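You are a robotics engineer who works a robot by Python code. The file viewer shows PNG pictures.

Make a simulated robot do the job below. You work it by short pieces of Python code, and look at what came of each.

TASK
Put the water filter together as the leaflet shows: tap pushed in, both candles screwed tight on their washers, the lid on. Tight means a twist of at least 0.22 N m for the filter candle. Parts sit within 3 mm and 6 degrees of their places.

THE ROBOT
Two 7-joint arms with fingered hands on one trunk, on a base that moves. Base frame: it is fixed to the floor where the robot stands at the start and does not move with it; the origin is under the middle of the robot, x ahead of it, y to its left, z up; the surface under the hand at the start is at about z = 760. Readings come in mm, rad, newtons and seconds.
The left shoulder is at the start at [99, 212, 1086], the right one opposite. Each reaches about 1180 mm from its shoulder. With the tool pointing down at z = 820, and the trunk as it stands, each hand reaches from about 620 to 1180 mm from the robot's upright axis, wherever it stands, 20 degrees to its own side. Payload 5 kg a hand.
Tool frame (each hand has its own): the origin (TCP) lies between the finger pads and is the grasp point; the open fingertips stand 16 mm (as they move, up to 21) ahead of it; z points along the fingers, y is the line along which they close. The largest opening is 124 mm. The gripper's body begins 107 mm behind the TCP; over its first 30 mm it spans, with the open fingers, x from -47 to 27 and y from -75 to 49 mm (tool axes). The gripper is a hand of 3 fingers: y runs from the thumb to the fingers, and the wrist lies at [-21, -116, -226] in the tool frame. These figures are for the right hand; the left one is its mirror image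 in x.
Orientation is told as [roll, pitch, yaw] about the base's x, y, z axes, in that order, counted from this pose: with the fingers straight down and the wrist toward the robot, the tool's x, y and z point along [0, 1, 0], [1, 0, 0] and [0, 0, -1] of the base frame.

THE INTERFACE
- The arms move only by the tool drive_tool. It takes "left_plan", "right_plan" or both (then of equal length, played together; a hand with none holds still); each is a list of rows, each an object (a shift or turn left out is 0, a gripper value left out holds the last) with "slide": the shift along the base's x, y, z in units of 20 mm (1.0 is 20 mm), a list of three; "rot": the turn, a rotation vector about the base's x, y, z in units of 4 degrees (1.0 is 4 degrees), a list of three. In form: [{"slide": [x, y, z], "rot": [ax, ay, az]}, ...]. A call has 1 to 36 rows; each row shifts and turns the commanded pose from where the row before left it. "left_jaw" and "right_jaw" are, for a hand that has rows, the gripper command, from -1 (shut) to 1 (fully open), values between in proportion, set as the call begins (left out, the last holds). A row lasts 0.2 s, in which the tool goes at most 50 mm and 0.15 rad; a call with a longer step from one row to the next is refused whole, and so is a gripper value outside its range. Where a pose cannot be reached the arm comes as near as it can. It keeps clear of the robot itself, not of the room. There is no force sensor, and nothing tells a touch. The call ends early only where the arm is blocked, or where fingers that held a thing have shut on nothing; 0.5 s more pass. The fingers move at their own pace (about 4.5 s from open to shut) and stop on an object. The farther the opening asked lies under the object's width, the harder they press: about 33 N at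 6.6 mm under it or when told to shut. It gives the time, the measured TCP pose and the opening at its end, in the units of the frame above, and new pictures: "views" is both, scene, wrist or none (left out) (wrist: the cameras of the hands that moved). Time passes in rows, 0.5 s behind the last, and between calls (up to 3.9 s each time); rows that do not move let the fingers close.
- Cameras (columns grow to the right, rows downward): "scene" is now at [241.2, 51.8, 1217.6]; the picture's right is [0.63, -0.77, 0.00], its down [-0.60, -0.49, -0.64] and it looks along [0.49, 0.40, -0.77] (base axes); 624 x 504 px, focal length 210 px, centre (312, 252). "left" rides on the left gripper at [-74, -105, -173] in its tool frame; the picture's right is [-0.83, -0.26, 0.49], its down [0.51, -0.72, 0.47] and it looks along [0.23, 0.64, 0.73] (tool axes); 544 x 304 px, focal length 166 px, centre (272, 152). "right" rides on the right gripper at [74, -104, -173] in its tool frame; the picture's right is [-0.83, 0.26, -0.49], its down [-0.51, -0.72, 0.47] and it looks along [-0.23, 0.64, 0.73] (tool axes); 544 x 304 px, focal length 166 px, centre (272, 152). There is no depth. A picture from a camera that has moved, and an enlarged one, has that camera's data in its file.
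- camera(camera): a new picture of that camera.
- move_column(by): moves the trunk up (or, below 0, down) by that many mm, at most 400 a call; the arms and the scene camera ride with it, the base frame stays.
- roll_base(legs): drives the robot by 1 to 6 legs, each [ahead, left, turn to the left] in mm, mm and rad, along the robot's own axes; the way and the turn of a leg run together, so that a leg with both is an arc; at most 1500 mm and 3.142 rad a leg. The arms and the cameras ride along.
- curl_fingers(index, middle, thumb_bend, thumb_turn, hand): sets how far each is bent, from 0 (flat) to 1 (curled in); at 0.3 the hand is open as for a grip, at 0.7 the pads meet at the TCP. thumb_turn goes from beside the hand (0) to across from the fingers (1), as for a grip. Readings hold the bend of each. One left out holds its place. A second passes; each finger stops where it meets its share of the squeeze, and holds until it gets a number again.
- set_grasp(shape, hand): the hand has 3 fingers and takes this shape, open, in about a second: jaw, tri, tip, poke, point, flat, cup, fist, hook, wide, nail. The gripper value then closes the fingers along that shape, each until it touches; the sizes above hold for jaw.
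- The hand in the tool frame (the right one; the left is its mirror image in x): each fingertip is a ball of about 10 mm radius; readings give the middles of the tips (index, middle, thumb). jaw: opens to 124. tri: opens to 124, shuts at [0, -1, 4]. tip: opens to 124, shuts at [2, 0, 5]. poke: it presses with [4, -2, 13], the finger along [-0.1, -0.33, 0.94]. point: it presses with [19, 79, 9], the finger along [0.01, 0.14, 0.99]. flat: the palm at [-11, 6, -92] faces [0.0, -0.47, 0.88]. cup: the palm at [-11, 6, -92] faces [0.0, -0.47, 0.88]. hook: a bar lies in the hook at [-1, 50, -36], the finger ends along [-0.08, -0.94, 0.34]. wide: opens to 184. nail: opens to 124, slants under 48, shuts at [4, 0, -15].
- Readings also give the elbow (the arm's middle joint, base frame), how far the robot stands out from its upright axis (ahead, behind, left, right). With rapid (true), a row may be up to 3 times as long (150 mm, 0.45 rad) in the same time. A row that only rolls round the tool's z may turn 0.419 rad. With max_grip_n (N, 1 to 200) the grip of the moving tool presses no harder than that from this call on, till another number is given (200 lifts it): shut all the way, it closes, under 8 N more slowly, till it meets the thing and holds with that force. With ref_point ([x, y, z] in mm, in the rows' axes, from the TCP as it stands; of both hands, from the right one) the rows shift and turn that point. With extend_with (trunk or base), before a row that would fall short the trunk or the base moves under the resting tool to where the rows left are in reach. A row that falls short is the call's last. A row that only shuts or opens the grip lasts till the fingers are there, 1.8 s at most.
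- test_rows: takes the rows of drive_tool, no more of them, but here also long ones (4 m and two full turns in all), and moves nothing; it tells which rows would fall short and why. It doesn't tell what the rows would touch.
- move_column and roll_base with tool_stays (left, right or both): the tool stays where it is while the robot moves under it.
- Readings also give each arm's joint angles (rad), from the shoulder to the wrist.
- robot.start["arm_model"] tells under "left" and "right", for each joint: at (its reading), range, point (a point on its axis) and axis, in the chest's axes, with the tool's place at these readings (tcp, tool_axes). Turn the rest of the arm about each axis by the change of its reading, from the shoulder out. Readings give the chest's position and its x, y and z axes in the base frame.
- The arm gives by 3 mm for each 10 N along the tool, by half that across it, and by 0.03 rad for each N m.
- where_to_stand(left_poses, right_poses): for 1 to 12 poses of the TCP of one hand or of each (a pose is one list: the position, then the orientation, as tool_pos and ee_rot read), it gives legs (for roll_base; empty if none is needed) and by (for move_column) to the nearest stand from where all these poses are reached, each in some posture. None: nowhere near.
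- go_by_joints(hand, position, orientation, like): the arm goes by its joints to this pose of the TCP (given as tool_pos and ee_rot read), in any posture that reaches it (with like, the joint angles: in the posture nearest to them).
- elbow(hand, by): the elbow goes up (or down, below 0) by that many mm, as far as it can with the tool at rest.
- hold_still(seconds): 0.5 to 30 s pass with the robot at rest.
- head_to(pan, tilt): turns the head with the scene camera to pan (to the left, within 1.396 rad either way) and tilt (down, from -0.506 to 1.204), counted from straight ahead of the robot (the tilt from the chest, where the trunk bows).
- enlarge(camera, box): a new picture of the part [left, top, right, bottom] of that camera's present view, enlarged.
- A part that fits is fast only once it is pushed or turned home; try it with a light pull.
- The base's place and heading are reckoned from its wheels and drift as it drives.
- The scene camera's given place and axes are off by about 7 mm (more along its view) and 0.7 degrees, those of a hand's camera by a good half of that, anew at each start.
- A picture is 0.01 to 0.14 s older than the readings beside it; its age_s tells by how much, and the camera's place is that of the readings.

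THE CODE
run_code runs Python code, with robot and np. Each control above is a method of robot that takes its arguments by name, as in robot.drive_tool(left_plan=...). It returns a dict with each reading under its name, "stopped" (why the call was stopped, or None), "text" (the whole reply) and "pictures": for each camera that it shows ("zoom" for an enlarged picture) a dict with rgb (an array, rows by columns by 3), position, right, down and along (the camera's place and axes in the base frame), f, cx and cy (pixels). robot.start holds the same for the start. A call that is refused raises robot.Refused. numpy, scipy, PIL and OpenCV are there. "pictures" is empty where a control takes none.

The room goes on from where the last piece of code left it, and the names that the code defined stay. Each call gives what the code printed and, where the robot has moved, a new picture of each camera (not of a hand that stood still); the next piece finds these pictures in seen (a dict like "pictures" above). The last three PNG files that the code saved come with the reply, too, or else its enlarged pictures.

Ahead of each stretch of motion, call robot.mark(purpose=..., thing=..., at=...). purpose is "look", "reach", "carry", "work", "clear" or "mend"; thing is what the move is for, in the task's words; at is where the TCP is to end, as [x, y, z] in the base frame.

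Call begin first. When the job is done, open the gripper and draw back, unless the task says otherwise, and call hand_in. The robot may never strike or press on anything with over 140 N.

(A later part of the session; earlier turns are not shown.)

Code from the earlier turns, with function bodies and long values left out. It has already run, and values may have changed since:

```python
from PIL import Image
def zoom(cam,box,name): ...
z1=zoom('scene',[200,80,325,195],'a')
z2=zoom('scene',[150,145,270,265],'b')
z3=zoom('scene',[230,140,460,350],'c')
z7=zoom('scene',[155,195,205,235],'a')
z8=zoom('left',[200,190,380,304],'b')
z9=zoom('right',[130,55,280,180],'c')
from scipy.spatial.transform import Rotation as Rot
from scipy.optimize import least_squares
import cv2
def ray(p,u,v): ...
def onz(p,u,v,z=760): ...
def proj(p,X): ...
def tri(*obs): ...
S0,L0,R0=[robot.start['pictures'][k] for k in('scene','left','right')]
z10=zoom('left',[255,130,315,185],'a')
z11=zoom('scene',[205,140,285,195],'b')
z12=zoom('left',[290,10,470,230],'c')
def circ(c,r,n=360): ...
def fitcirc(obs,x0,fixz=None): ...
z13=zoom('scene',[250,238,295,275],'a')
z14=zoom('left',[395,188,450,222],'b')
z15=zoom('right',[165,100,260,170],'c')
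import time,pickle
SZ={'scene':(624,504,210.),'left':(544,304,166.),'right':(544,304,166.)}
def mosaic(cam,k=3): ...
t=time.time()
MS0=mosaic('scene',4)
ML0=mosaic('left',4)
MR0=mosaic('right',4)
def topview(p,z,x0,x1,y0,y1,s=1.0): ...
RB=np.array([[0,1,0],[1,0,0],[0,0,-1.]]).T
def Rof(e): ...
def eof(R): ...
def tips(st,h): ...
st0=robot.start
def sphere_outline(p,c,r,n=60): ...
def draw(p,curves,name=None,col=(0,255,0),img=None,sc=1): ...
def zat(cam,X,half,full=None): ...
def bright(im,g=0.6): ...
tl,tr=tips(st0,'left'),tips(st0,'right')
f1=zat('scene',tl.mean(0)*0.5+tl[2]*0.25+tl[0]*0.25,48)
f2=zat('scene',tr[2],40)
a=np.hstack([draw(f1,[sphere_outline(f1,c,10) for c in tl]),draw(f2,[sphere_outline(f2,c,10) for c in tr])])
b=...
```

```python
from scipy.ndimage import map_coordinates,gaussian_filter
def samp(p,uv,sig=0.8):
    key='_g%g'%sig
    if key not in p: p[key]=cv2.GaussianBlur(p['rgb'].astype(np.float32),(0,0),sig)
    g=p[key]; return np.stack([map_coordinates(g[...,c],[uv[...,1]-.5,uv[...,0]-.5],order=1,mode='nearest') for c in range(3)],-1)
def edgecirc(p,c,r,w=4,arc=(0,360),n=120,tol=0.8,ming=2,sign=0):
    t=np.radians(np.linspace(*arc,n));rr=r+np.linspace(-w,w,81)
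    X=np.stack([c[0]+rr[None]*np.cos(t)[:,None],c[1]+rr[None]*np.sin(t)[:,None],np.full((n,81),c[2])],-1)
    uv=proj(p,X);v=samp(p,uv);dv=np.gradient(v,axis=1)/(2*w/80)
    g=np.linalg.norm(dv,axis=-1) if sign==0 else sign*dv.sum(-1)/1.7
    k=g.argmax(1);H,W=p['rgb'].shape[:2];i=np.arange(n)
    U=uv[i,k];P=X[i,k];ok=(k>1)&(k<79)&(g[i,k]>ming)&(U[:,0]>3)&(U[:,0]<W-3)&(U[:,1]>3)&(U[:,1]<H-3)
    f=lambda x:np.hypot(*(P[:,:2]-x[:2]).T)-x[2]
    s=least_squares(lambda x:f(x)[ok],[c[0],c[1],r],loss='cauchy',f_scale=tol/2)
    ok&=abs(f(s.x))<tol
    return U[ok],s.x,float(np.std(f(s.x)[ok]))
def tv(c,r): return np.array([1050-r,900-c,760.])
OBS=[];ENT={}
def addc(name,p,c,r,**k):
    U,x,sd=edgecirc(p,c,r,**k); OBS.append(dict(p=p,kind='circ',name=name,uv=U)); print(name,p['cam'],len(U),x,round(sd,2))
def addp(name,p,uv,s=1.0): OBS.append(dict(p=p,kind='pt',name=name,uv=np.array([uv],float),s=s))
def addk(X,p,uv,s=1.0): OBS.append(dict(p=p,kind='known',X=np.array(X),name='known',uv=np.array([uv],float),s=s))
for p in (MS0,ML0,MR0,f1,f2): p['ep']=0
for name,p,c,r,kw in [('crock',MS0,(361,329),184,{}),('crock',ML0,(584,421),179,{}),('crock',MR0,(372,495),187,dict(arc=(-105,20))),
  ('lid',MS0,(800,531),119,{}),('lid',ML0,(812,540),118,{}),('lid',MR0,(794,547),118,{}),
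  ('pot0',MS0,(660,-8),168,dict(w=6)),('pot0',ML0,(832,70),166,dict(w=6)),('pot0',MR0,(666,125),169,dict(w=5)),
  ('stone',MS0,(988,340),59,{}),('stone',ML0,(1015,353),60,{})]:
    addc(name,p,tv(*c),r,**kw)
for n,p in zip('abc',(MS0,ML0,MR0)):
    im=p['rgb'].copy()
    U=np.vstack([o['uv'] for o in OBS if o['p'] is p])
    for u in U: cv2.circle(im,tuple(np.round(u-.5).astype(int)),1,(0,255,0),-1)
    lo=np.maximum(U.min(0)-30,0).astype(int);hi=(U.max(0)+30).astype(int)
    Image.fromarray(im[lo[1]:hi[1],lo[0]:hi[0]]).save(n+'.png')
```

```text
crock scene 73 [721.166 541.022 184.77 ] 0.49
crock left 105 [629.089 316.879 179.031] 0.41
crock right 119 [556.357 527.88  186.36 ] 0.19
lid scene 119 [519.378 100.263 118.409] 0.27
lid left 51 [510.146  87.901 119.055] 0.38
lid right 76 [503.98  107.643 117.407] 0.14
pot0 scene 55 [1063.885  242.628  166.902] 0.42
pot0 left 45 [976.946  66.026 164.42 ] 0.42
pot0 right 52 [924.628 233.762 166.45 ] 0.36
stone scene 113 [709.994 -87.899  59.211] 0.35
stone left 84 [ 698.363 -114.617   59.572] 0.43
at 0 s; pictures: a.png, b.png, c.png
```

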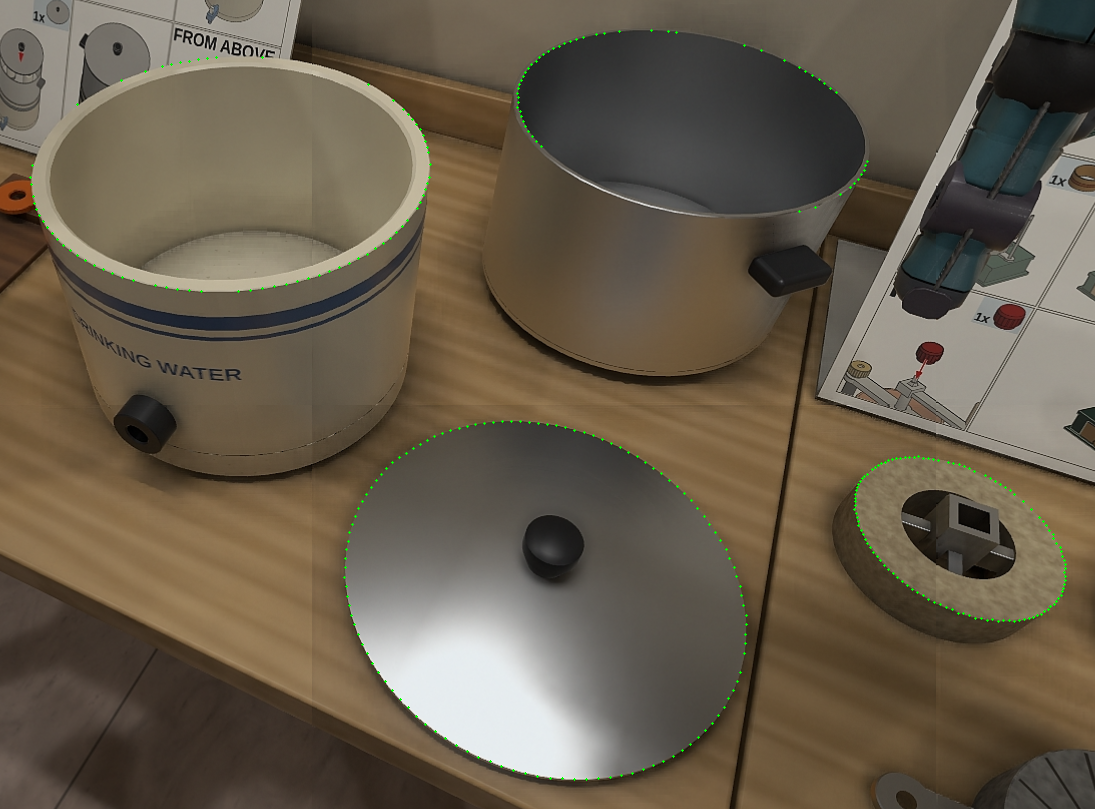

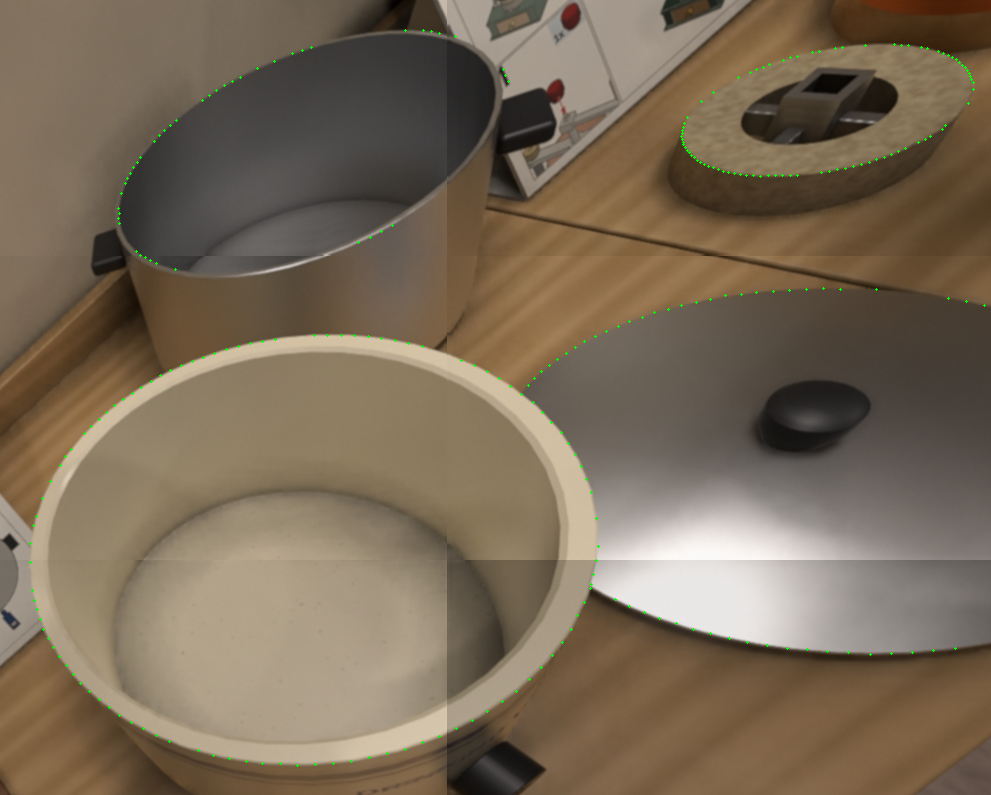

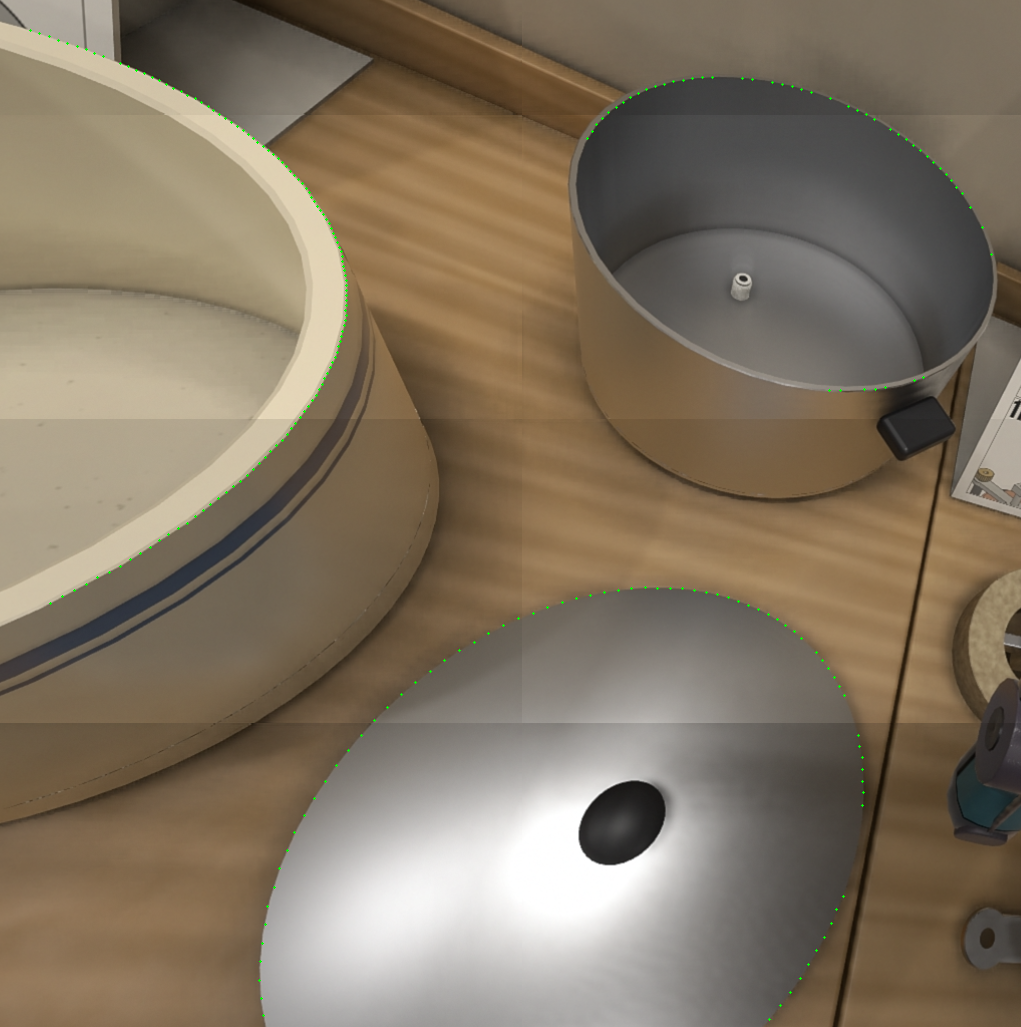

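```python
CAL={c:np.zeros(6) for c in SZ};EP={0:np.zeros(3)};REF=[0]
def cor(p,cal=None,ep=None):
    cal=CAL[p['cam']] if cal is None else cal
    ep=EP[p.get('ep',REF[0])] if ep is None else ep
    R=np.stack([p['right'],p['down'],p['along']],1);pos=p['position']+R@cal[3:];R=R@Rot.from_rotvec(cal[:3]/1000).as_matrix()
    if ep.any():
        Z=Rot.from_rotvec([0,0,ep[2]/1000]).as_matrix();pos=Z@pos+[ep[0],ep[1],0];R=Z@R
    q=dict(p);q.update(position=pos,right=R[:,0],down=R[:,1],along=R[:,2]);return q
def rays(p,U):
    d=p['along']+np.outer((U[:,0]-p['cx'])/p['f'],p['right'])+np.outer((U[:,1]-p['cy'])/p['f'],p['down']);return d/np.linalg.norm(d,axis=1)[:,None]
def onzs(p,U,z):
    d=rays(p,np.array(U,float));return p['position']+d*((z-p['position'][2])/d[:,2])[:,None]
def obsres(o,q,ent):
    if o['kind']=='circ':
        e=ent[o['name']];X=onzs(q,o['uv'],e[2]);n=len(X)
        return (np.hypot(*(X[:,:2]-e[:2]).T)-e[3])/o.get('s',0.4)*min(1,np.sqrt(8/n))
    X=o['X'] if o['kind']=='known' else ent[o['name']][:3]
    d=rays(q,o['uv'])[0];a=np.cross(d,q['down']);a/=np.linalg.norm(a);b=np.cross(d,a);v=X-q['position']
    return np.array([v@a,v@b])/o['s']
EXTRA=[]
def BA(verbose=True):
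    for o in OBS:
        if o['kind']=='pt' and o['name'] not in ENT:
            oo=[(cor(k['p']),*k['uv'][0]) for k in OBS if k['name']==o['name']]
            ENT[o['name']]=tri(*oo)[0] if len(oo)>1 else onz(*oo[0])
    names=[n for n in ENT if any(o['name']==n for o in OBS)];eps=[e for e in EP if e!=REF[0]]
    x0=np.concatenate([CAL[c] for c in SZ]+[EP[e] for e in eps]+[ENT[n] for n in names])
    idx={};i=18+3*len(eps)
    for n in names: idx[n]=slice(i,i+len(ENT[n]));i+=len(ENT[n])
    def un(x):
        cal={c:x[6*i:6*i+6] for i,c in enumerate(SZ)};ep={e:x[18+3*i:21+3*i] for i,e in enumerate(eps)};ep[REF[0]]=np.zeros(3)
        return cal,ep,{n:x[idx[n]] for n in names}
    pri=np.array([7,7,7,4,4,8]+[4,4,4,2.3,2.3,4.5]*2)
    def res(x,split=False):
        cal,ep,ent=un(x);cache={};out=[]
        for o in OBS:
            p=o['p']
            if id(p) not in cache: cache[id(p)]=cor(p,cal[p['cam']],ep[p['ep']])
            out.append(obsres(o,cache[id(p)],ent))
        if split: return out
        r=np.concatenate(out);r=np.sign(r)*np.sqrt(4*np.log1p(r*r/4))
        return np.concatenate([r,x[:18]/pri]+[ep[e]/[20,20,30] for e in eps]+[np.atleast_1d(f(ent)) for f in EXTRA])
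    s=least_squares(res,x0,method='lm',diff_step=None);cal,ep,ent=un(s.x);CAL.update(cal);EP.update(ep);ENT.update(ent)
    sd=np.sqrt(np.diag(np.linalg.pinv(s.jac.T@s.jac)))
    if verbose:
        for i,c in enumerate(SZ): print(c,CAL[c].round(1),sd[6*i:6*i+6].round(1))
        print({e:EP[e].round(1) for e in eps},'rms',np.std(s.fun))
        for n in names:
            if not n.startswith('_'): print(n,ENT[n].round(1),sd[idx[n]].round(1))
        for o,r in zip(OBS,res(s.x,True)):
            if o['kind']=='known' or abs(r).max()>2.5: print(' res',o['name'],o['p']['cam'],r[:2].round(1),round(float(abs(r).max()),1))
ENT.update(crock=np.array([537,358,932,115.]),lid=np.array([504,102,775,113.]),pot0=np.array([774,185,919,108.]),stone=np.array([680,-80,790,55.]))
def addtv(name,*l,s=1.0):
    for p,c,r in l: addp(name,p,proj(p,tv(c,r)),s)
addtv('millBL',(MS0,884,281),(ML0,887,288),(MR0,873,296))
addtv('lug1',(MS0,1008,527),(MR0,998.5,538))
addtv('lug2',(MS0,1178,486),(MR0,1165.5,497))
addtv('hole',(MS0,1106.5,490),(MR0,1098,515))
addtv('boardFR',(MS0,353,631),(ML0,357,645))
addtv('redknob',(MS0,933,185),(MR0,926,228),s=1.0)
addtv('redknob2',(MS0,971,104),(ML0,1045,139),(MR0,967,171))
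for p in (z2,z3,z7,z13,z1,z11): p.update(cam='scene',ep=0)
for p in (z8,z12,z14,z10): p.update(cam='left',ep=0)
for p in (z9,z15): p.update(cam='right',ep=0)
addp('cA',z2,(242,289),.7);addp('cA',z8,(387,241),.7)
addp('cB',z2,(223,60),.7);addp('cB',z8,(70,162),.7)
addk(tl[2],f1,(99,325),1.5);addk(tl[0],f1,(527,197),1.5);addk(tl[1],f1,(484,186),1.5);addk(tr[2],f2,(978-624,245),2)
addk(tl[0],ML0,(750+309,400+182),1.5);addk(tl[1],ML0,(750+260,400+212),1.5);addk(tl[2],ML0,(750+419,400+597),1.5)
addk(tr[0],MR0,(826+298,400+177),1.5);addk(tr[1],MR0,(826+341,400+208),1.5);addk(tr[2],MR0,(826+188,400+589),1.5)
BA()
```

```text
scene [ -3.3 -11.1  -7.2  -4.8   1.   -0.4] [1.2 1.7 1.5 1.2 1.  1.1]
left [-1.  -3.7  7.8 -0.9  1.2 -0.1] [1.6 1.5 1.5 0.9 0.8 1.1]
right [ 2.6  1.8 -2.2  1.4  1.3 -2.6] [1.6 2.3 1.6 1.  0.7 1.1]
{} rms 0.30577237194467294
crock [531.1 363.4 931.1 114.8] [1.  0.7 1.3 0.4]
lid [502.8 105.4 774.4 114.1] [1.  0.9 1.9 0.4]
pot0 [777.8 188.2 911.9 110.3] [1.8 0.8 1.5 0.4]
stone [669.3 -68.2 792.8  54.6] [1.7 1.5 2.  0.2]
millBL [750.   26.7 768.2] [2.3 1.4 2.6]
lug1 [511.  -96.6 770.9] [1.6 1.9 3.3]
lug2 [ 551.5 -259.8  772.4] [1.9 2.9 3.3]
hole [ 531.7 -178.7  794.1] [1.7 2.4 3.1]
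boardFR [404.3 547.  764.6] [1.2 1.8 2.7]
redknob [784.3 -12.6 812.6] [3.7 1.6 3.7]
redknob2 [809.  -37.4 842.5] [2.7 1.7 2.4]
cA [354.  530.  884.5] [1.  1.5 1.9]
cB [489.1 793.  883.2] [1.6 3.2 2.3]
 res pot0 left [-0.4 -0.2] 2.5
 res known scene [1.3 0.4] 1.3
 res known scene [ 0.6 -0.8] 0.8
 res known scene [0.1 0.1] 0.1
 res known scene [-0.8 -0.1] 0.8
 res known left [-0.3 -0.1] 0.3
 res known left [0.1 0. ] 0.1
 res known left [0.8 0.6] 0.8
 res known right [ 1.1 -0.3] 1.1
 res known right [-0.  -0.8] 0.8
 res known right [-1.1  0.5] 1.1
at 0 s; pictures: none, as the robot has not moved
```

```python
c7,c8,c13,c14,c15,cS,cL,cR,cf2=[cor(p) for p in (z7,z8,z13,z14,z15,MS0,ML0,MR0,f2)]
print('socket face',tri((c13,257,289),(c14,299,200)))
print('socket face ends',onz(c14,360,147,820),onz(c14,234,251,820),'root',onz(c14,272,81,820),onz(c14,148,181,820))
print('lever top corner',tri((c7,359,152),(c8,203,257)))
for n,uv,z in [('spout',(94,310),771),('lever',(372,178),771),('stem',(308,331),771),('stembase',(281,306),771),('b1',(143,212),782),('b2',(228,174),782),('b3',(308,254),782),('b4',(220,292),782),('bb3',(341,313),760),('bb4',(255,355),760)]: print(n,onz(c7,*uv,z))
print('handleR top',tri((cf2,700-624,195),(c15,370,227)))
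for uv in [(330,226),(386,201),(411,236),(357,262)]: print(onz(c15,*uv,890))
print('stud',onz(c15,181,74,785),onz(c15,178,89,772))
print('table',onz(cS,244*2,469*2),onz(cS,826*2,753*2),onz(cS,2490,1890),onz(cS,385*2,369*2))
print('backsplash foot',[onz(cR,*proj(MR0,tv(*a))) for a in [(420,204),(490,188)]],[onz(cL,*proj(ML0,tv(*a))) for a in [(430,201),(610,158)]])
print('backsplash top back',[(z,[onz(q,*proj(p,tv(*a)),z)@[.973,.231,0] for p,q,a in[(MR0,cR,(490,121)),(ML0,cL,(600,89)),(MS0,cS,(490,74))]]) for z in (790,800,810)])
print('leaflet',onz(cS,414*2,357*2,762),onz(cS,487*2,377*2,762),tri((cor(z1),557,102),(cor(z12),142,105)))
print('cabinet foot',onz(cS,240*2,528*2,0),onz(cS,325*2,460*2,0))
print('washers',onz(cor(z2),355,302,778),onz(cor(z2),432,229,778))
AM=robot.start['arm_model']
def fk(h,q,chest=None,full=False):
    m=AM[h];R=np.eye(3);t=np.zeros(3);P=[];A=[]
    for i in range(7):
        a=np.array(m['axis'][i]);a=a/np.linalg.norm(a);p=np.array(m['point'][i]);P.append(R@p+t);A.append(R@a)
        Ri=cv2.Rodrigues(a*(q[i]-m['at'][i]))[0];t=R@(p-Ri@p)+t;R=R@Ri
    pos=R@np.array(m['tcp'])+t;Rt=R@np.array(m['tool_axes']).T;P=np.array(P);A=np.array(A)
    if chest is not None:
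        cp,cRm=chest;pos=cRm@pos+cp;Rt=cRm@Rt;P=P@cRm.T+cp;A=A@cRm.T
    return (pos,Rt,P,A) if full else (pos,Rt)
def chestof(st): return np.array(st['chest position']),np.array(st['chest axes']).T
def ik(h,pos,R,chest,q0,it=60):
    rg=np.array(AM[h]['range']);q=np.array(q0,float);mid=rg.mean(1);hw=(rg[:,1]-rg[:,0])/2
    for k in range(it):
        p,Rt,P,A=fk(h,q,chest,True);e=np.r_[(pos-p)/300,Rot.from_matrix(R@Rt.T).as_rotvec()]
        n=np.linalg.norm(e)
        if n<2e-4 and k>it//3: break
        if n>.4: e*=.4/n
        J=np.vstack([np.cross(A,p-P).T/300,A.T]);Jp=J.T@np.linalg.inv(J@J.T+1e-3*np.eye(6))
        g=-((q-mid)/hw)**5*0.15*(k<it*0.6)
        q=np.clip(q+Jp@e+(np.eye(7)-Jp@J)@g,rg[:,0],rg[:,1])
    return q,n,float(np.min(np.minimum(q-rg[:,0],rg[:,1]-q)))
print(fk('left',st0['left_joint angles'],chestof(st0),True)[:3])
```

```text
socket face (array([402.253, 330.792, 821.459]), [0.1, 0.1])
socket face ends [406.747 314.604 820.   ] [398.385 346.75  820.   ] root [423.938 318.219 820.   ] [415.918 350.793 820.   ]
lever top corner (array([387.327, 729.099, 783.94 ]), [0.4, 0.4])
spout [315.626 741.844 771.   ]
lever [388.049 736.455 771.   ]
stem [346.547 692.401 771.   ]
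stembase [346.898 706.619 771.   ]
b1 [339.523 752.276 782.   ]
b2 [361.096 750.15  782.   ]
b3 [358.429 703.991 782.   ]
b4 [337.045 707.261 782.   ]
bb3 [358.249 708.06  760.   ]
bb4 [335.922 709.969 760.   ]
handleR top (array([714.58 ,  84.083, 883.893]), [0.1, 0.1])
[698.793 101.752 890.   ]
[730.135  83.672 890.   ]
[718.566  63.324 890.   ]
[688.219  81.469 890.   ]
stud [813.656 235.452 785.   ] [811.298 234.242 772.   ]
table [206.915 786.495 760.   ] [413.129 -44.751 760.   ] [ 494.504 -337.745  760.   ] [487.472 867.798 760.   ]
backsplash foot [array([845.802, 480.407, 760.   ]), array([862.182, 410.245, 760.   ])] [array([847.957, 473.416, 760.   ]), array([888.686, 293.752, 760.   ])]
backsplash top back [(790, [np.float64(965.8718143884983), np.float64(967.2818088352786), np.float64(978.9611393052868)]), (800, [np.float64(954.6895982288437), np.float64(955.785665310753), np.float64(961.750520806485)]), (810, [np.float64(943.5073820691892), np.float64(944.2895217862272), np.float64(944.5399023076832)])]
leaflet [545.486 858.457 762.   ] [594.709 692.247 762.   ] (array([ 785.577,  493.457, 1024.898]), [1.8, 1.8])
cabinet foot [  30.057 1692.592    0.   ] [ 391.641 1800.685    0.   ]
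washers [437.462 603.206 778.   ] [530.275 631.472 778.   ]
(array([ 462.406,  511.698, 1067.624]), array([[ 0.001,  1.   ,  0.003],
       [ 1.   , -0.001,  0.001],
       [ 0.002,  0.003, -1.   ]]), array([[  98.348,  128.3  , 1085.698],
       [  98.348,  212.1  , 1085.698],
       [  87.354,  348.339, 1041.862],
       [  85.621,  676.111,  964.229],
       [ 178.048,  652.31 , 1074.533],
       [ 346.045,  532.819, 1292.812],
       [ 379.247,  532.866, 1249.022]]))
at 0 s; pictures: none, as the robot has not moved
```

```python
TH=np.radians(14.1);XP=np.array([np.cos(TH),np.sin(TH),0]);YP=np.array([-np.sin(TH),np.cos(TH),0]);ZP=np.array([0,0,1.])
def Rd(yawdeg): return Rof([0,0,np.radians(yawdeg)])
def hd(d): return np.array([np.cos(np.radians(d)),np.sin(np.radians(d)),0])
Rins=np.stack([ZP,XP,YP],1)
def P6(p,R): return [float(v) for v in np.r_[p,eof(R)]]
CC=np.array([531.1,363.4,0]);PC=np.array([777.8,188.2,0])
LP=[([372,733,772],Rd(-93)),([375,324,844],Rins),(PC+111*hd(85)+[0,0,895],Rd(-95)),(CC+111*hd(130)+[0,0,1060],Rd(-50)),([437,603,780],Rd(14)),(CC+58*YP+[0,0,945],Rd(14)),([354,530,875],Rd(60)),([489,793,875],Rd(60)),(CC-58*YP+[0,0,1220],Rd(60)),(CC+58*YP+[0,0,1045],Rd(60)),(CC+58*YP+[0,0,1045],Rd(-140))]
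RP=[(PC+111*hd(-95)+[0,0,895],Rd(85)),(CC+111*hd(-50)+[0,0,1060],Rd(130)),([503,105,810],Rd(60)),(CC+[0,0,1130],Rd(60))]
r=robot.where_to_stand(left_poses=[P6(*a) for a in LP],right_poses=[P6(*a) for a in RP]);print(r['text'])
```

```text
legs: [[75.0, -75.0, 0.0]]
by: 200.0
at 0 s; pictures: scene
```

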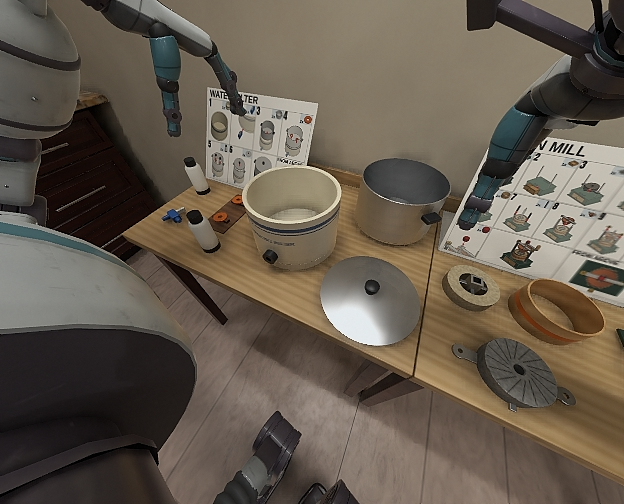

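```python
rng=np.random.default_rng(0)
def iks(h,pos,R,chest,n=10,seed=None):
    rg=np.array(AM[h]['range']);out=[]
    for i in range(n):
        q0=(seed if (seed is not None and i==0) else rg[:,0]+(rg[:,1]-rg[:,0])*rng.uniform(.15,.85,7))
        q,e,m=ik(h,np.array(pos,float),R,chest,q0)
        if e<3e-3: out.append((m,q))
    return sorted(out,key=lambda a:-a[0])
def mkchest(bx,by,hdg,cx,cz,bow):
    Z=Rot.from_euler('z',hdg,degrees=True).as_matrix();return Z@[cx,0,cz]+[bx,by,0],Z@Rot.from_euler('y',bow,degrees=True).as_matrix()
t=time.time()
for stand in [(0,0,0,30,1300,15),(0,0,0,30,1385,15),(0,150,14,30,1300,15),(0,150,14,30,1385,15),(40,60,25,30,1385,15)]:
    ch=mkchest(*stand);print(stand)
    for h,PP in(('left',LP),('right',RP)):
        o=[]
        for p,R in PP:
            s=iks(h,p,R,ch,5,st0[h+'_joint angles']);o.append(round(s[0][0],2) if s else None)
        print(h,o)
print(time.time()-t)
```

```text
(0, 0, 0, 30, 1300, 15)
left [0.75, 0.39, 0.64, 0.33, 0.5, 0.16, 0.05, 0.75, 0.22, 0.13, 0.28]
right [0.81, 0.47, 0.44, 0.43]
(0, 0, 0, 30, 1385, 15)
left [0.44, 0.44, 0.69, 0.35, 0.63, 0.24, 0.18, 0.85, 0.17, 0.17, 0.43]
right [0.77, 0.46, 0.56, 0.43]
(0, 150, 14, 30, 1300, 15)
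left [0.84, 0.22, 0.51, 0.22, 0.33, 0.17, None, 0.48, 0.22, 0.2, 0.34]
right [0.94, 0.68, 0.23, 0.35]
(0, 150, 14, 30, 1385, 15)
left [0.68, 0.01, 0.64, 0.24, 0.48, 0.25, 0.12, 0.64, None, 0.06, 0.55]
right [1.03, 0.72, 0.37, 0.34]
(40, 60, 25, 30, 1385, 15)
left [0.39, 0.43, 0.53, 0.36, 0.61, 0.3, 0.19, 0.68, 0.23, 0.05, 0.32]
right [0.81, 0.67, 0.26, 0.32]
2.923896312713623
at 0 s; pictures: none, as the robot has not moved
```

```python
ST=dict(robot.start)
def upd(r,show=True):
    ST.update({k:v for k,v in r.items() if k!='pictures'})
    if show: print(r['text'])
    return r
robot.mark(purpose='reach',thing='tap',at=[463,511,1067])
r=upd(robot.move_column(by=260,tool_stays='left'))
```

```text
clock: 4.6
left_tool_pos: [463.5, 511.4, 1066.1]
left_ee_rot: [0.0, 0.003, -0.001]
left_finger_gap: 123.9
left_shape: jaw
left_bend: [0.3, 0.3, 0.3, 0.97]
left_fingertips: [[-8.5, 70.4, 4.4], [16.0, 72.2, 4.9], [-0.4, -72.5, 1.9]]
left_joint angles: [-0.023, 0.838, 0.621, 2.265, 0.983, -1.553, 0.178]
left_elbow: [-19.2, 579.4, 1049.3]
right_tool_pos: [600.6, 28.7, 1285.3]
right_ee_rot: [-0.004, -0.001, 0.0]
right_finger_gap: 123.7
right_shape: jaw
right_bend: [0.3, 0.3, 0.3, 0.97]
right_fingertips: [[8.4, 71.4, 3.8], [-15.8, 71.6, 5.3], [-0.3, -72.5, 1.8]]
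right_joint angles: [1.648, 0.428, -1.026, 2.073, 0.962, -1.993, 1.306]
right_elbow: [474.8, -381.2, 1304.0]
trunk travel left (down, up): [-535.0, 29.0]
robot x, y, heading: [0.6, 0.9, -0.001]
stands out: [696.0, 260.0, 669.0, 469.0]
chest position: [8.5, 0.3, 1356.5]
chest axes: [[0.9729, 0.0, -0.2313], [0.0, 1.0, 0.0001], [0.2313, -0.0001, 0.9729]]
head pan, tilt: [0.686, 0.88]
at 5 s; pictures: scene, right
```

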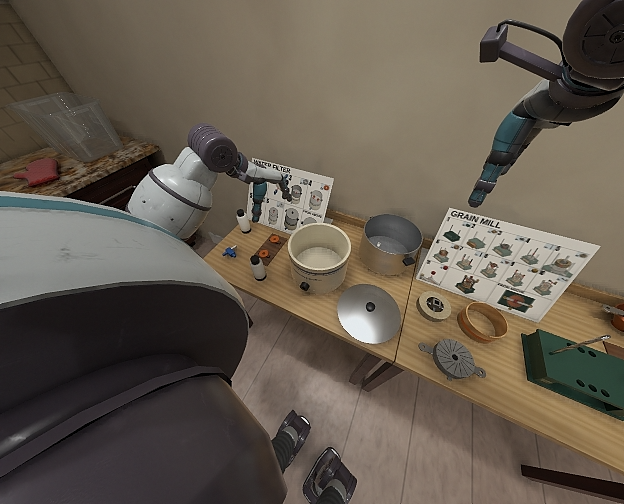

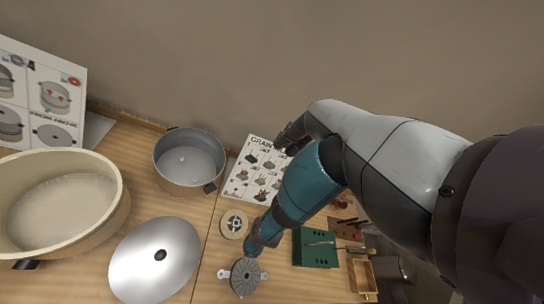

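```python
def mos(cam,box,k=4):
    W,H,f=SZ[cam];tw,th=W//k,H//k;l,t,r_,b=[int(v) for v in box];l=max(l,0);t=max(t,0);r_=min(r_,W);b=min(b,H)
    out=np.zeros(((b-t)*k,(r_-l)*k,3),np.float32);done=np.zeros(out.shape[:2],bool)
    f0=209.6 if cam=='scene' else 165.5
    cx,cy=(W/2-l)*k,(H/2-t)*k
    for y in range(t,b,th-6):
        for x in range(l,r_,tw-6):
            x0,y0=min(x,W-tw),min(y,H-th)
            if done[(y-t)*k:(y-t+th)*k,(x-l)*k:(x-l+tw)*k].all(): continue
            p=robot.enlarge(camera=cam,box=[x0,y0,x0+tw,y0+th])['pictures']['zoom'];s=f0*k/p['f']
            M=np.array([[s,0,cx-.5-s*(p['cx']-.5)],[0,s,cy-.5-s*(p['cy']-.5)]]);sz=out.shape[1::-1]
            w=cv2.warpAffine(p['rgb'],M,sz,flags=cv2.INTER_CUBIC,borderMode=cv2.BORDER_REPLICATE).astype(np.float32)
            m=cv2.warpAffine(np.ones(p['rgb'].shape[:2],np.float32),M,sz)>0.3
            ov=m&done
            if ov.sum()>50: w*=out[ov].mean(0)/w[ov].mean(0)
            out[m&~done]=w[m&~done];done|=m
    q=dict(p);q.update(rgb=np.clip(out,0,255).astype(np.uint8),f=f0*k,cx=cx,cy=cy,cam=cam,ep=REF[0],st=dict(ST));return q
def save(im,n): Image.fromarray(im['rgb'] if isinstance(im,dict) else im).save(n+'.png')
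MS1=mos('scene',[205,195,500,390],5);MR1=mos('right',[0,110,275,304],5)
HC=mos('scene',[455,0,624,215],4)
save(MS1,'a');save(MR1,'b');save(bright(HC['rgb']),'c');print({k:v for k,v in MS1.items() if k not in('rgb','st')})
```

```text
{'position': array([ 129. ,   51.8, 1506.7]), 'right': array([ 0.633, -0.774, -0.   ]), 'down': array([-0.596, -0.488, -0.638]), 'along': array([ 0.494,  0.404, -0.77 ]), 'f': 1048.0, 'cx': 535.0, 'cy': 285.0, 'age_s': 0.036, 'cam': 'scene', 'ep': 0}
at 5 s; pictures: a.png, b.png, c.png
```

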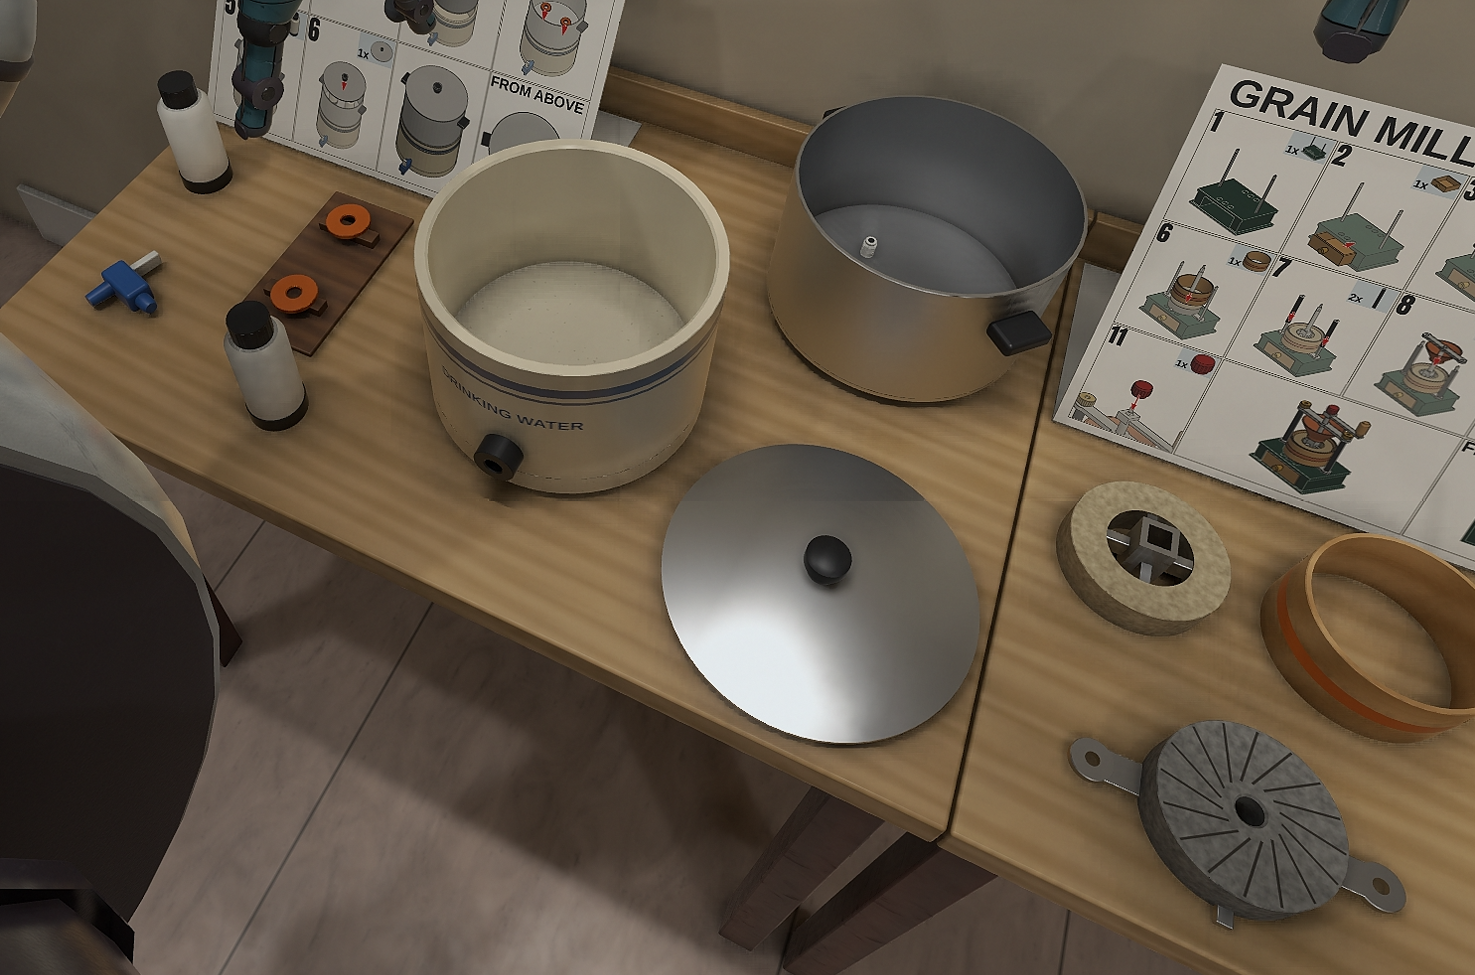

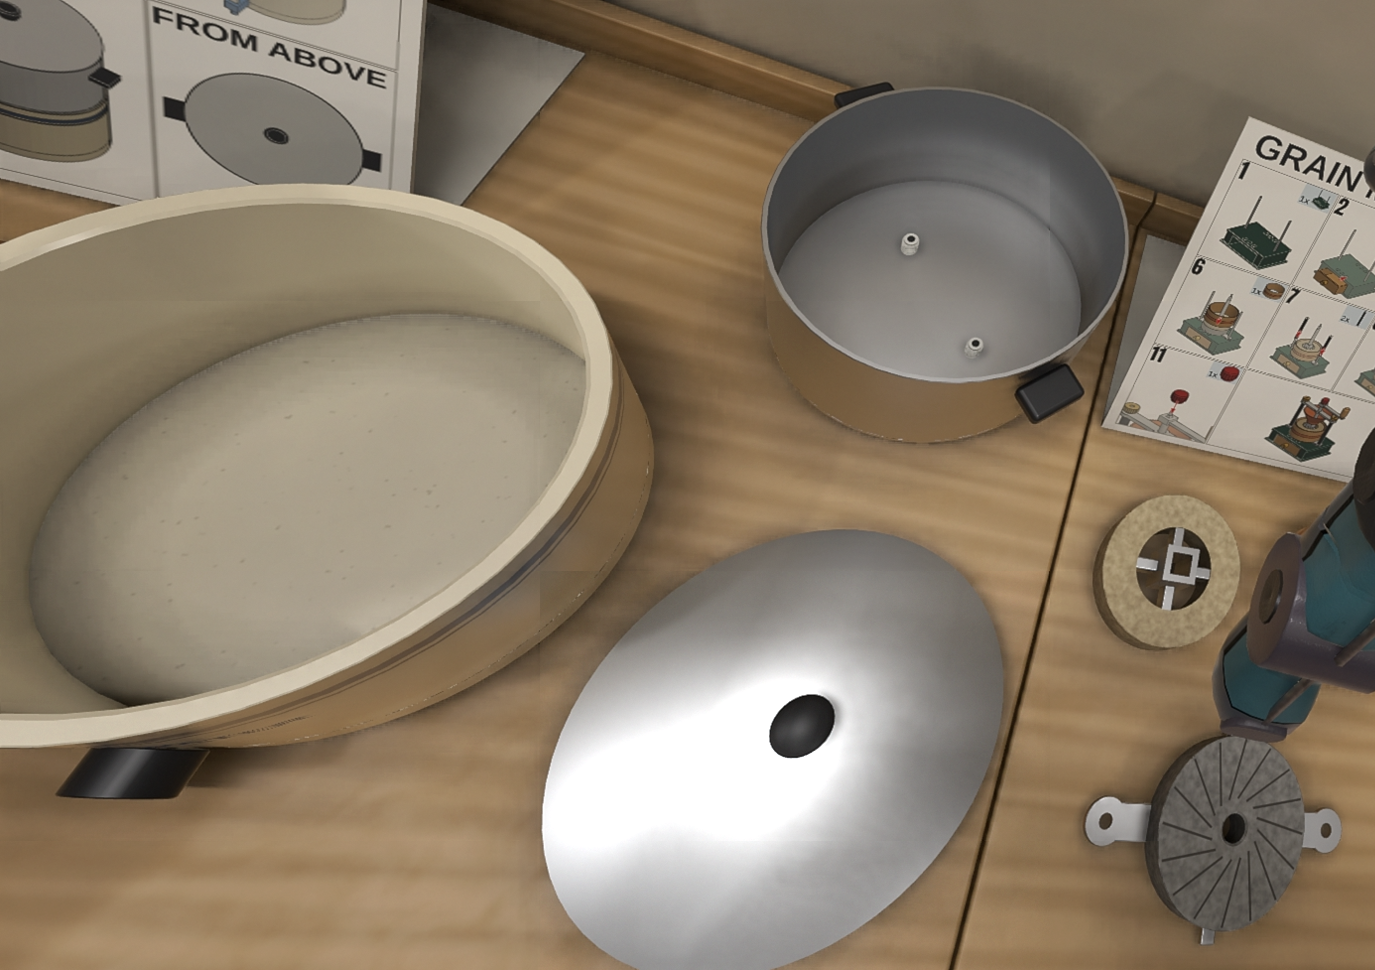

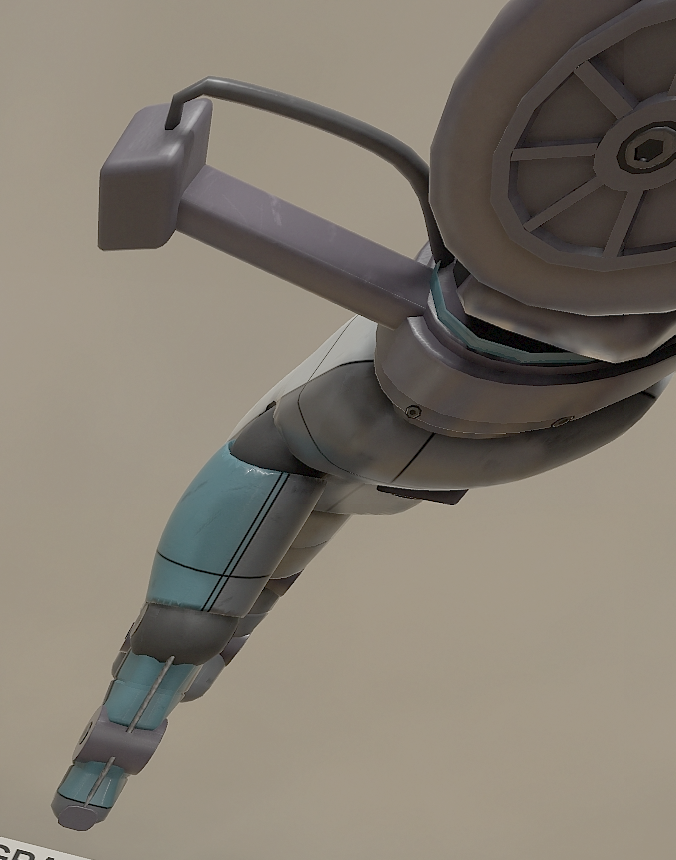

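```python
def autoc(name,p,w=2.5,add=True,s=0.4,**k):
    e=ENT[name];U,x,sd=edgecirc(cor(p),e[:3],e[3],w=w,**k)
    if add and len(U)>8: OBS.append(dict(p=p,kind='circ',name=name,uv=U,s=s))
    print(name,p['cam'],len(U),x.round(1),round(sd,2));return U
for p in (MS1,MR1):
    for n in('crock','lid','pot0','stone'): autoc(n,p,tol=.6)
for n,a,b in [('millBL',(1054,420),(1103,426)),('lug1',(1092,759),(1105.5,821)),('lug2',(1381,886),(1326,830)),('hole',(1250,811),(1234,828)),('redknob',(1142,389),(1180,396)),('redknob2',(1203,364),(1230,373)),('millTL',(1223,64),(1249,117)),('stud1_0',(871,240),(911,239)),('standc',(640,122),(585,53))]:
    addp(n,MS1,a,.6);addp(n,MR1,b,.6)
addp('stud1_0',z15,(181,74),.5);addp('boardFR',MS1,(311,352),.7);addp('cA',MS1,(248,318),.7);addp('cB',MS1,(176,82),.7)
addp('boardBR',MS1,(414,217),.7);addp('boardBR',z8,(271,19),.7)
addp('sock',MS1,(493,465),.5);addp('sock',z13,(257,289),.5);addp('sock',z14,(299,200),.7)
ENT['w1']=np.array([437.5,603.2,778,21]);ENT['w2']=np.array([530.3,631.5,778,21])
BA(False)
for n in('w1','w2'):
    for p in(MS1,z2): autoc(n,p,w=4,tol=.6)
BA()
```

```text
crock scene 114 [531.6 364.  115.1] 0.27
lid scene 118 [503.2 105.  114.4] 0.24
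pot0 scene 58 [778.6 188.6 111. ] 0.32
stone scene 106 [669.9 -69.3  54.6] 0.27
crock right 80 [530.9 363.2 115.5] 0.19
lid right 107 [502.5 103.9 114.6] 0.19
pot0 right 65 [778.6 187.5 110.8] 0.31
stone right 88 [668.8 -70.6  54.6] 0.23
w1 scene 109 [436.7 602.4  20.8] 0.28
w1 scene 108 [436.9 603.   20.9] 0.28
w2 scene 113 [529.2 629.8  20.9] 0.27
w2 scene 53 [529.5 630.3  21.2] 0.25
scene [ -2.4 -11.9  -6.4  -4.    2.7  -1. ] [0.5 0.7 1.2 0.8 0.6 0.9]
left [-1.7 -3.9  8.7 -2.   1.4  0.1] [1.1 1.1 1.3 0.7 0.6 1. ]
right [ 4.5 -2.1 -0.6  3.2  2.1 -0.3] [0.9 0.8 1.2 0.7 0.6 0.9]
{} rms 0.30708335240548534
crock [532.2 364.2 929.  115.7] [0.7 0.6 0.8 0.1]
lid [503.8 104.8 771.  114.9] [0.8 0.6 0.9 0.1]
pot0 [780.4 188.1 909.4 111.2] [0.8 0.7 0.8 0.1]
stone [670.9 -70.  789.6  54.8] [1.  0.7 0.9 0.1]
millBL [753.2  26.2 764.7] [1.3 0.8 1.6]
lug1 [513.  -98.8 765.9] [1.1 0.9 1.7]
lug2 [ 554.3 -263.8  766.4] [1.3 1.1 1.7]
hole [ 533.7 -181.3  789.4] [1.2 1.  1.7]
boardFR [405.  548.9 763. ] [1.1 1.5 2.3]
redknob [788.5 -14.  808.3] [1.5 0.8 1.8]
redknob2 [812.4 -38.7 839.3] [1.3 0.8 1.4]
cA [353.8 532.2 882. ] [0.9 1.1 1.4]
cB [490.2 796.3 881.7] [1.3 2.3 1.8]
w1 [436.2 601.2 779.4  20.8] [0.9 0.9 1.  0.1]
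w2 [528.6 628.8 779.2  21. ] [0.9 0.9 1.  0.1]
millTL [ 899.3   63.1 1024.5] [2.6 0.9 2.2]
stud1_0 [807.2 232.1 794.5] [1.7 0.9 2.2]
standc [833.6 508.3 761.1] [2.  1.7 2.7]
boardBR [572.5 586.  775.9] [1.9 1.7 3.1]
sock [402.6 331.8 819. ] [0.9 0.8 1.3]
 res known scene [1.3 0.7] 1.3
 res known scene [ 0.8 -0.6] 0.8
 res known scene [0.3 0.3] 0.3
 res known scene [-0.4  0.6] 0.6
 res known left [-1.1  0.2] 1.1
 res known left [-0.7  0.3] 0.7
 res known left [0.  0.8] 0.8
 res known right [1.5 0. ] 1.5
 res known right [ 0.2 -0.5] 0.5
 res known right [-0.3  0. ] 0.3
 res boardFR scene [ 0.3 -4.3] 4.3
at 5 s; pictures: none, as the robot has not moved
```

```python
def Z(cam,X,half=26):
    q=zat(cam,np.array(X,float),half);q.update(ep=REF[0],st=dict(ST));return q
def boxc(c,h):
    c=np.array(c,float);h=np.array(h,float);out=[]
    for ax in range(3):
        o=[i for i in range(3) if i!=ax]
        for a in(-1,1):
            for b in(-1,1):
                s=np.zeros((2,3));s[:,ax]=[-1,1];s[:,o[0]]=a;s[:,o[1]]=b;out.append(c+s*h)
    return out
def ring(c,ax,r,n=48):
    t=np.linspace(0,2*np.pi,n);o=[i for i in range(3) if i!=ax];P=np.tile(np.array(c,float),(n,1));P[:,o[0]]+=r*np.cos(t);P[:,o[1]]+=r*np.sin(t);return P
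# tap frame: x=u (lever), y=s (stem), z=l ; origin at the shoulder on the stem axis
TP=dict(L=44,H=22,W=24,stem=14,rs=7,ly=-29,lt=8,lw=16,ltip=39,sy=-32,sr=6,stip=-33)
def tapmodel(pos,R):
    T=TP;cs=boxc([0,-T['L']/2,0],[T['H']/2,T['L']/2,T['W']/2])+boxc([(T['H']/2+T['ltip'])/2,T['ly'],0],[(T['ltip']-T['H']/2)/2,T['lt']/2,T['lw']/2])
    cs+=[ring([0,0,0],1,T['rs']),ring([0,T['stem'],0],1,T['rs']-1.5),ring([T['stip'],T['sy'],0],0,T['sr']),ring([-T['H']/2,T['sy'],0],0,T['sr'])]
    return [c@R.T+pos for c in cs]
t1=Z('scene',[360,725,772],22)
tap0=(np.array([347.3,706.5,772]),Rd(-93.5))
save(np.hstack([draw(cor(z7),tapmodel(*tap0)),draw(cor(t1),tapmodel(*tap0))]),'a')
save(np.hstack([z7['rgb'],t1['rgb']]),'b')
save(draw(cor(z8),tapmodel(*tap0),sc=4)[900:,600:1200],'c')
```

```text
at 5 s; pictures: a.png, b.png, c.png
```

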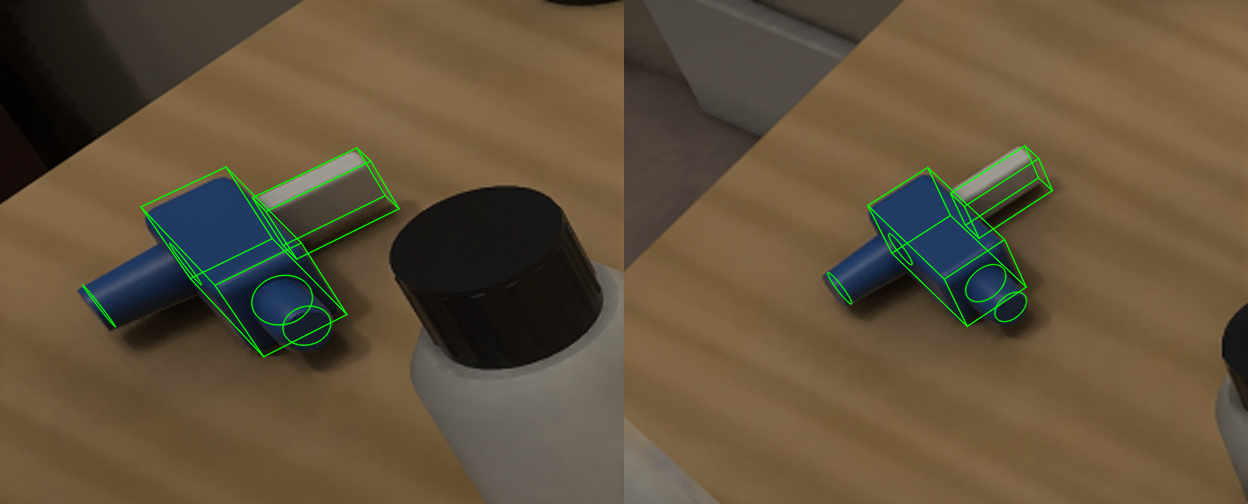

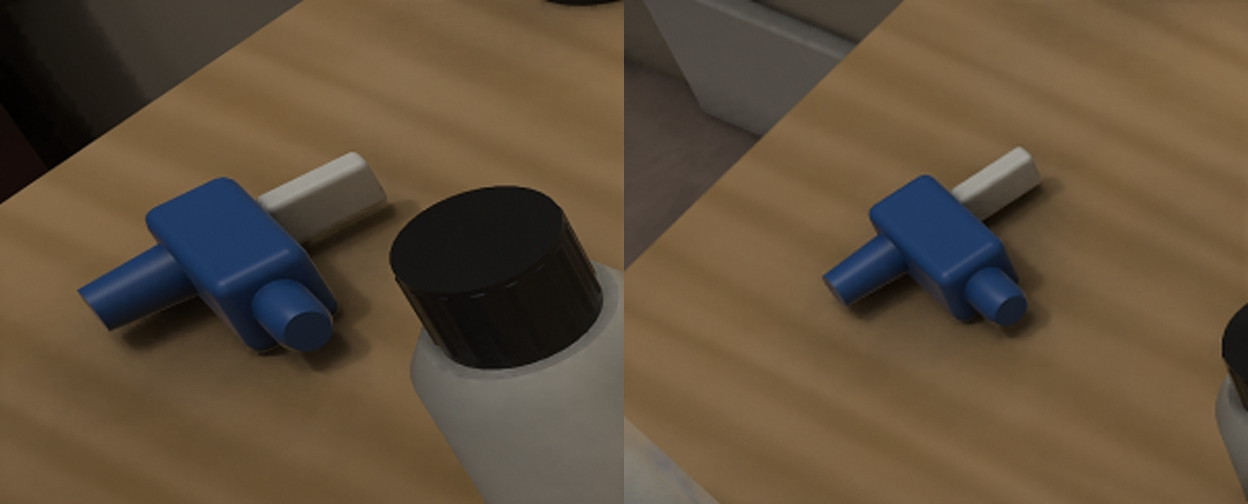

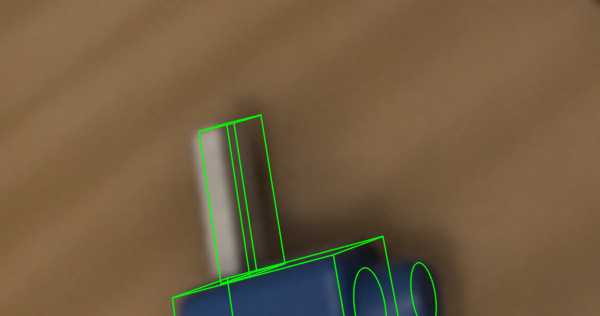

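```python
from scipy.interpolate import PchipInterpolator,CubicSpline
from scipy.spatial.transform import RotationSpline
def meas(h): return np.array(ST[h+'_tool_pos'],float),Rof(ST[h+'_ee_rot'])
CMD={h:meas(h) for h in('left','right')}
def ang(Ra,Rb): return np.linalg.norm(Rot.from_matrix(Rb@Ra.T).as_rotvec())
def curve(start,wps,v=40,w=0.13):
    K=[start]+[(np.array(p,float),R) for p,R in wps]
    d=[max(np.linalg.norm(b[0]-a[0])/v,ang(a[1],b[1])/w,1e-3) for a,b in zip(K,K[1:])];t=np.r_[0,np.cumsum(d)]
    fp=PchipInterpolator(t,np.array([k[0] for k in K]))
    Q=Rot.from_matrix(np.array([k[1] for k in K])).as_quat()
    for i in range(1,len(Q)):
        if Q[i]@Q[i-1]<0: Q[i]*=-1
    fq=PchipInterpolator(t,Q);tt=np.linspace(0,t[-1],400);P=fp(tt);Rs=Rot.from_quat(fq(tt))
    s=np.r_[0,np.cumsum(np.maximum(np.linalg.norm(np.diff(P,axis=0),axis=1)/v,(Rs[1:]*Rs[:-1].inv()).magnitude()/w))]
    def at(u):
        ti=np.interp(u*s[-1],s,tt);return fp(ti),Rot.from_quat(fq(ti)).as_matrix()
    return at,s[-1]
def prof(L,ease=True):
    n=max(1,int(np.ceil(L-1e-6)))
    if ease and L>2:
        n=int(np.ceil(L+1.4));wt=np.ones(n);wt[0]=.5;wt[-1]=.35;wt[-2]=.75
    else: wt=np.ones(n)
    return np.cumsum(wt)/wt.sum()
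def rowsof(start,poses):
    out=[];p0,R0=start
    for p,R in poses:
        out.append(dict(slide=[float(a) for a in (p-p0)/20],rot=[float(a) for a in np.degrees(Rot.from_matrix(R@R0.T).as_rotvec())/4]));p0,R0=p,R
    return out
def plan(v=40,w=.13,ease=True,**hs):
    cs={h:curve(CMD[h],wps,v,w) for h,wps in hs.items()};us=prof(max(c[1] for c in cs.values()),ease)
    return {h:[c[0](u) for u in us] for h,c in cs.items()}
def test(pl):
    r=robot.test_rows(**{h+'_plan':rowsof(CMD[h],ps) for h,ps in pl.items()});print(r['text']);return r
def jawv(g): return float(np.clip(g/62-1,-1,1))
def rep(hs):
    for h in hs:
        p,R=meas(h);print(h,p,'err',(p-CMD[h][0]).round(1),'roterr',np.degrees(Rot.from_matrix(R@CMD[h][1].T).as_rotvec()).round(2),'gap',ST[h+'_finger_gap'],'tips',ST[h+'_fingertips'],'\n   q',ST[h+'_joint angles'],'elbow',ST[h+'_elbow'])
def run(pl,gap=None,**kw):
    n=len(next(iter(pl.values())));gap=gap or {}
    for i in range(0,n,36):
        a={h+'_plan':rowsof(CMD[h],ps[i:i+36]) for h,ps in pl.items()}
        if i==0: a.update({h+'_jaw':jawv(g) for h,g in gap.items()})
        r=upd(robot.drive_tool(**a,**kw),False)
        for h,ps in pl.items(): CMD[h]=ps[i:i+36][-1]
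        extra=[l for l in r['text'].split('\n') if l.split(':')[0] not in robot.start]
        if extra: print(extra)
        if r['stopped']: print('STOPPED',r['stopped']);break
    print('t',ST['clock'],'chest',ST['chest position']);rep(pl);return r
def simq(h,poses,q=None):
    q=np.array(ST[h+'_joint angles']) if q is None else q;ch=chestof(ST);out=[]
    for p,R in poses:
        q,e,m=ik(h,p,R,ch,q,20);out.append((q,e,m,fk(h,q,ch,True)[2][3]))
    return out
TP.update(lt=7,lw=14,ly=-30,L=42,stem=15)
gl=tap0[0]+tap0[1]@[26,-30,0];print(gl)
pl=plan(left=[(gl+[5,-25,150],Rd(-80)),(gl+[0,0,55],Rd(-93.5))]);test(pl)
s=simq('left',pl['left']);print(len(s),s[-1])
```

```text
[375.083 734.857 772.   ]
every row is in reach
left fingertips at the last pose, as now bent (base frame): [[362.0, 664.0, 824.0], [386.0, 662.0, 823.0], [379.0, 807.0, 826.0]]
15 (array([-0.007,  1.24 ,  0.037,  1.21 ,  1.913, -1.569, -2.095]), np.float64(7.743236105369615e-05), 0.43768986131770515, array([  26.06 ,  665.049, 1193.91 ]))
at 5 s; pictures: scene
```

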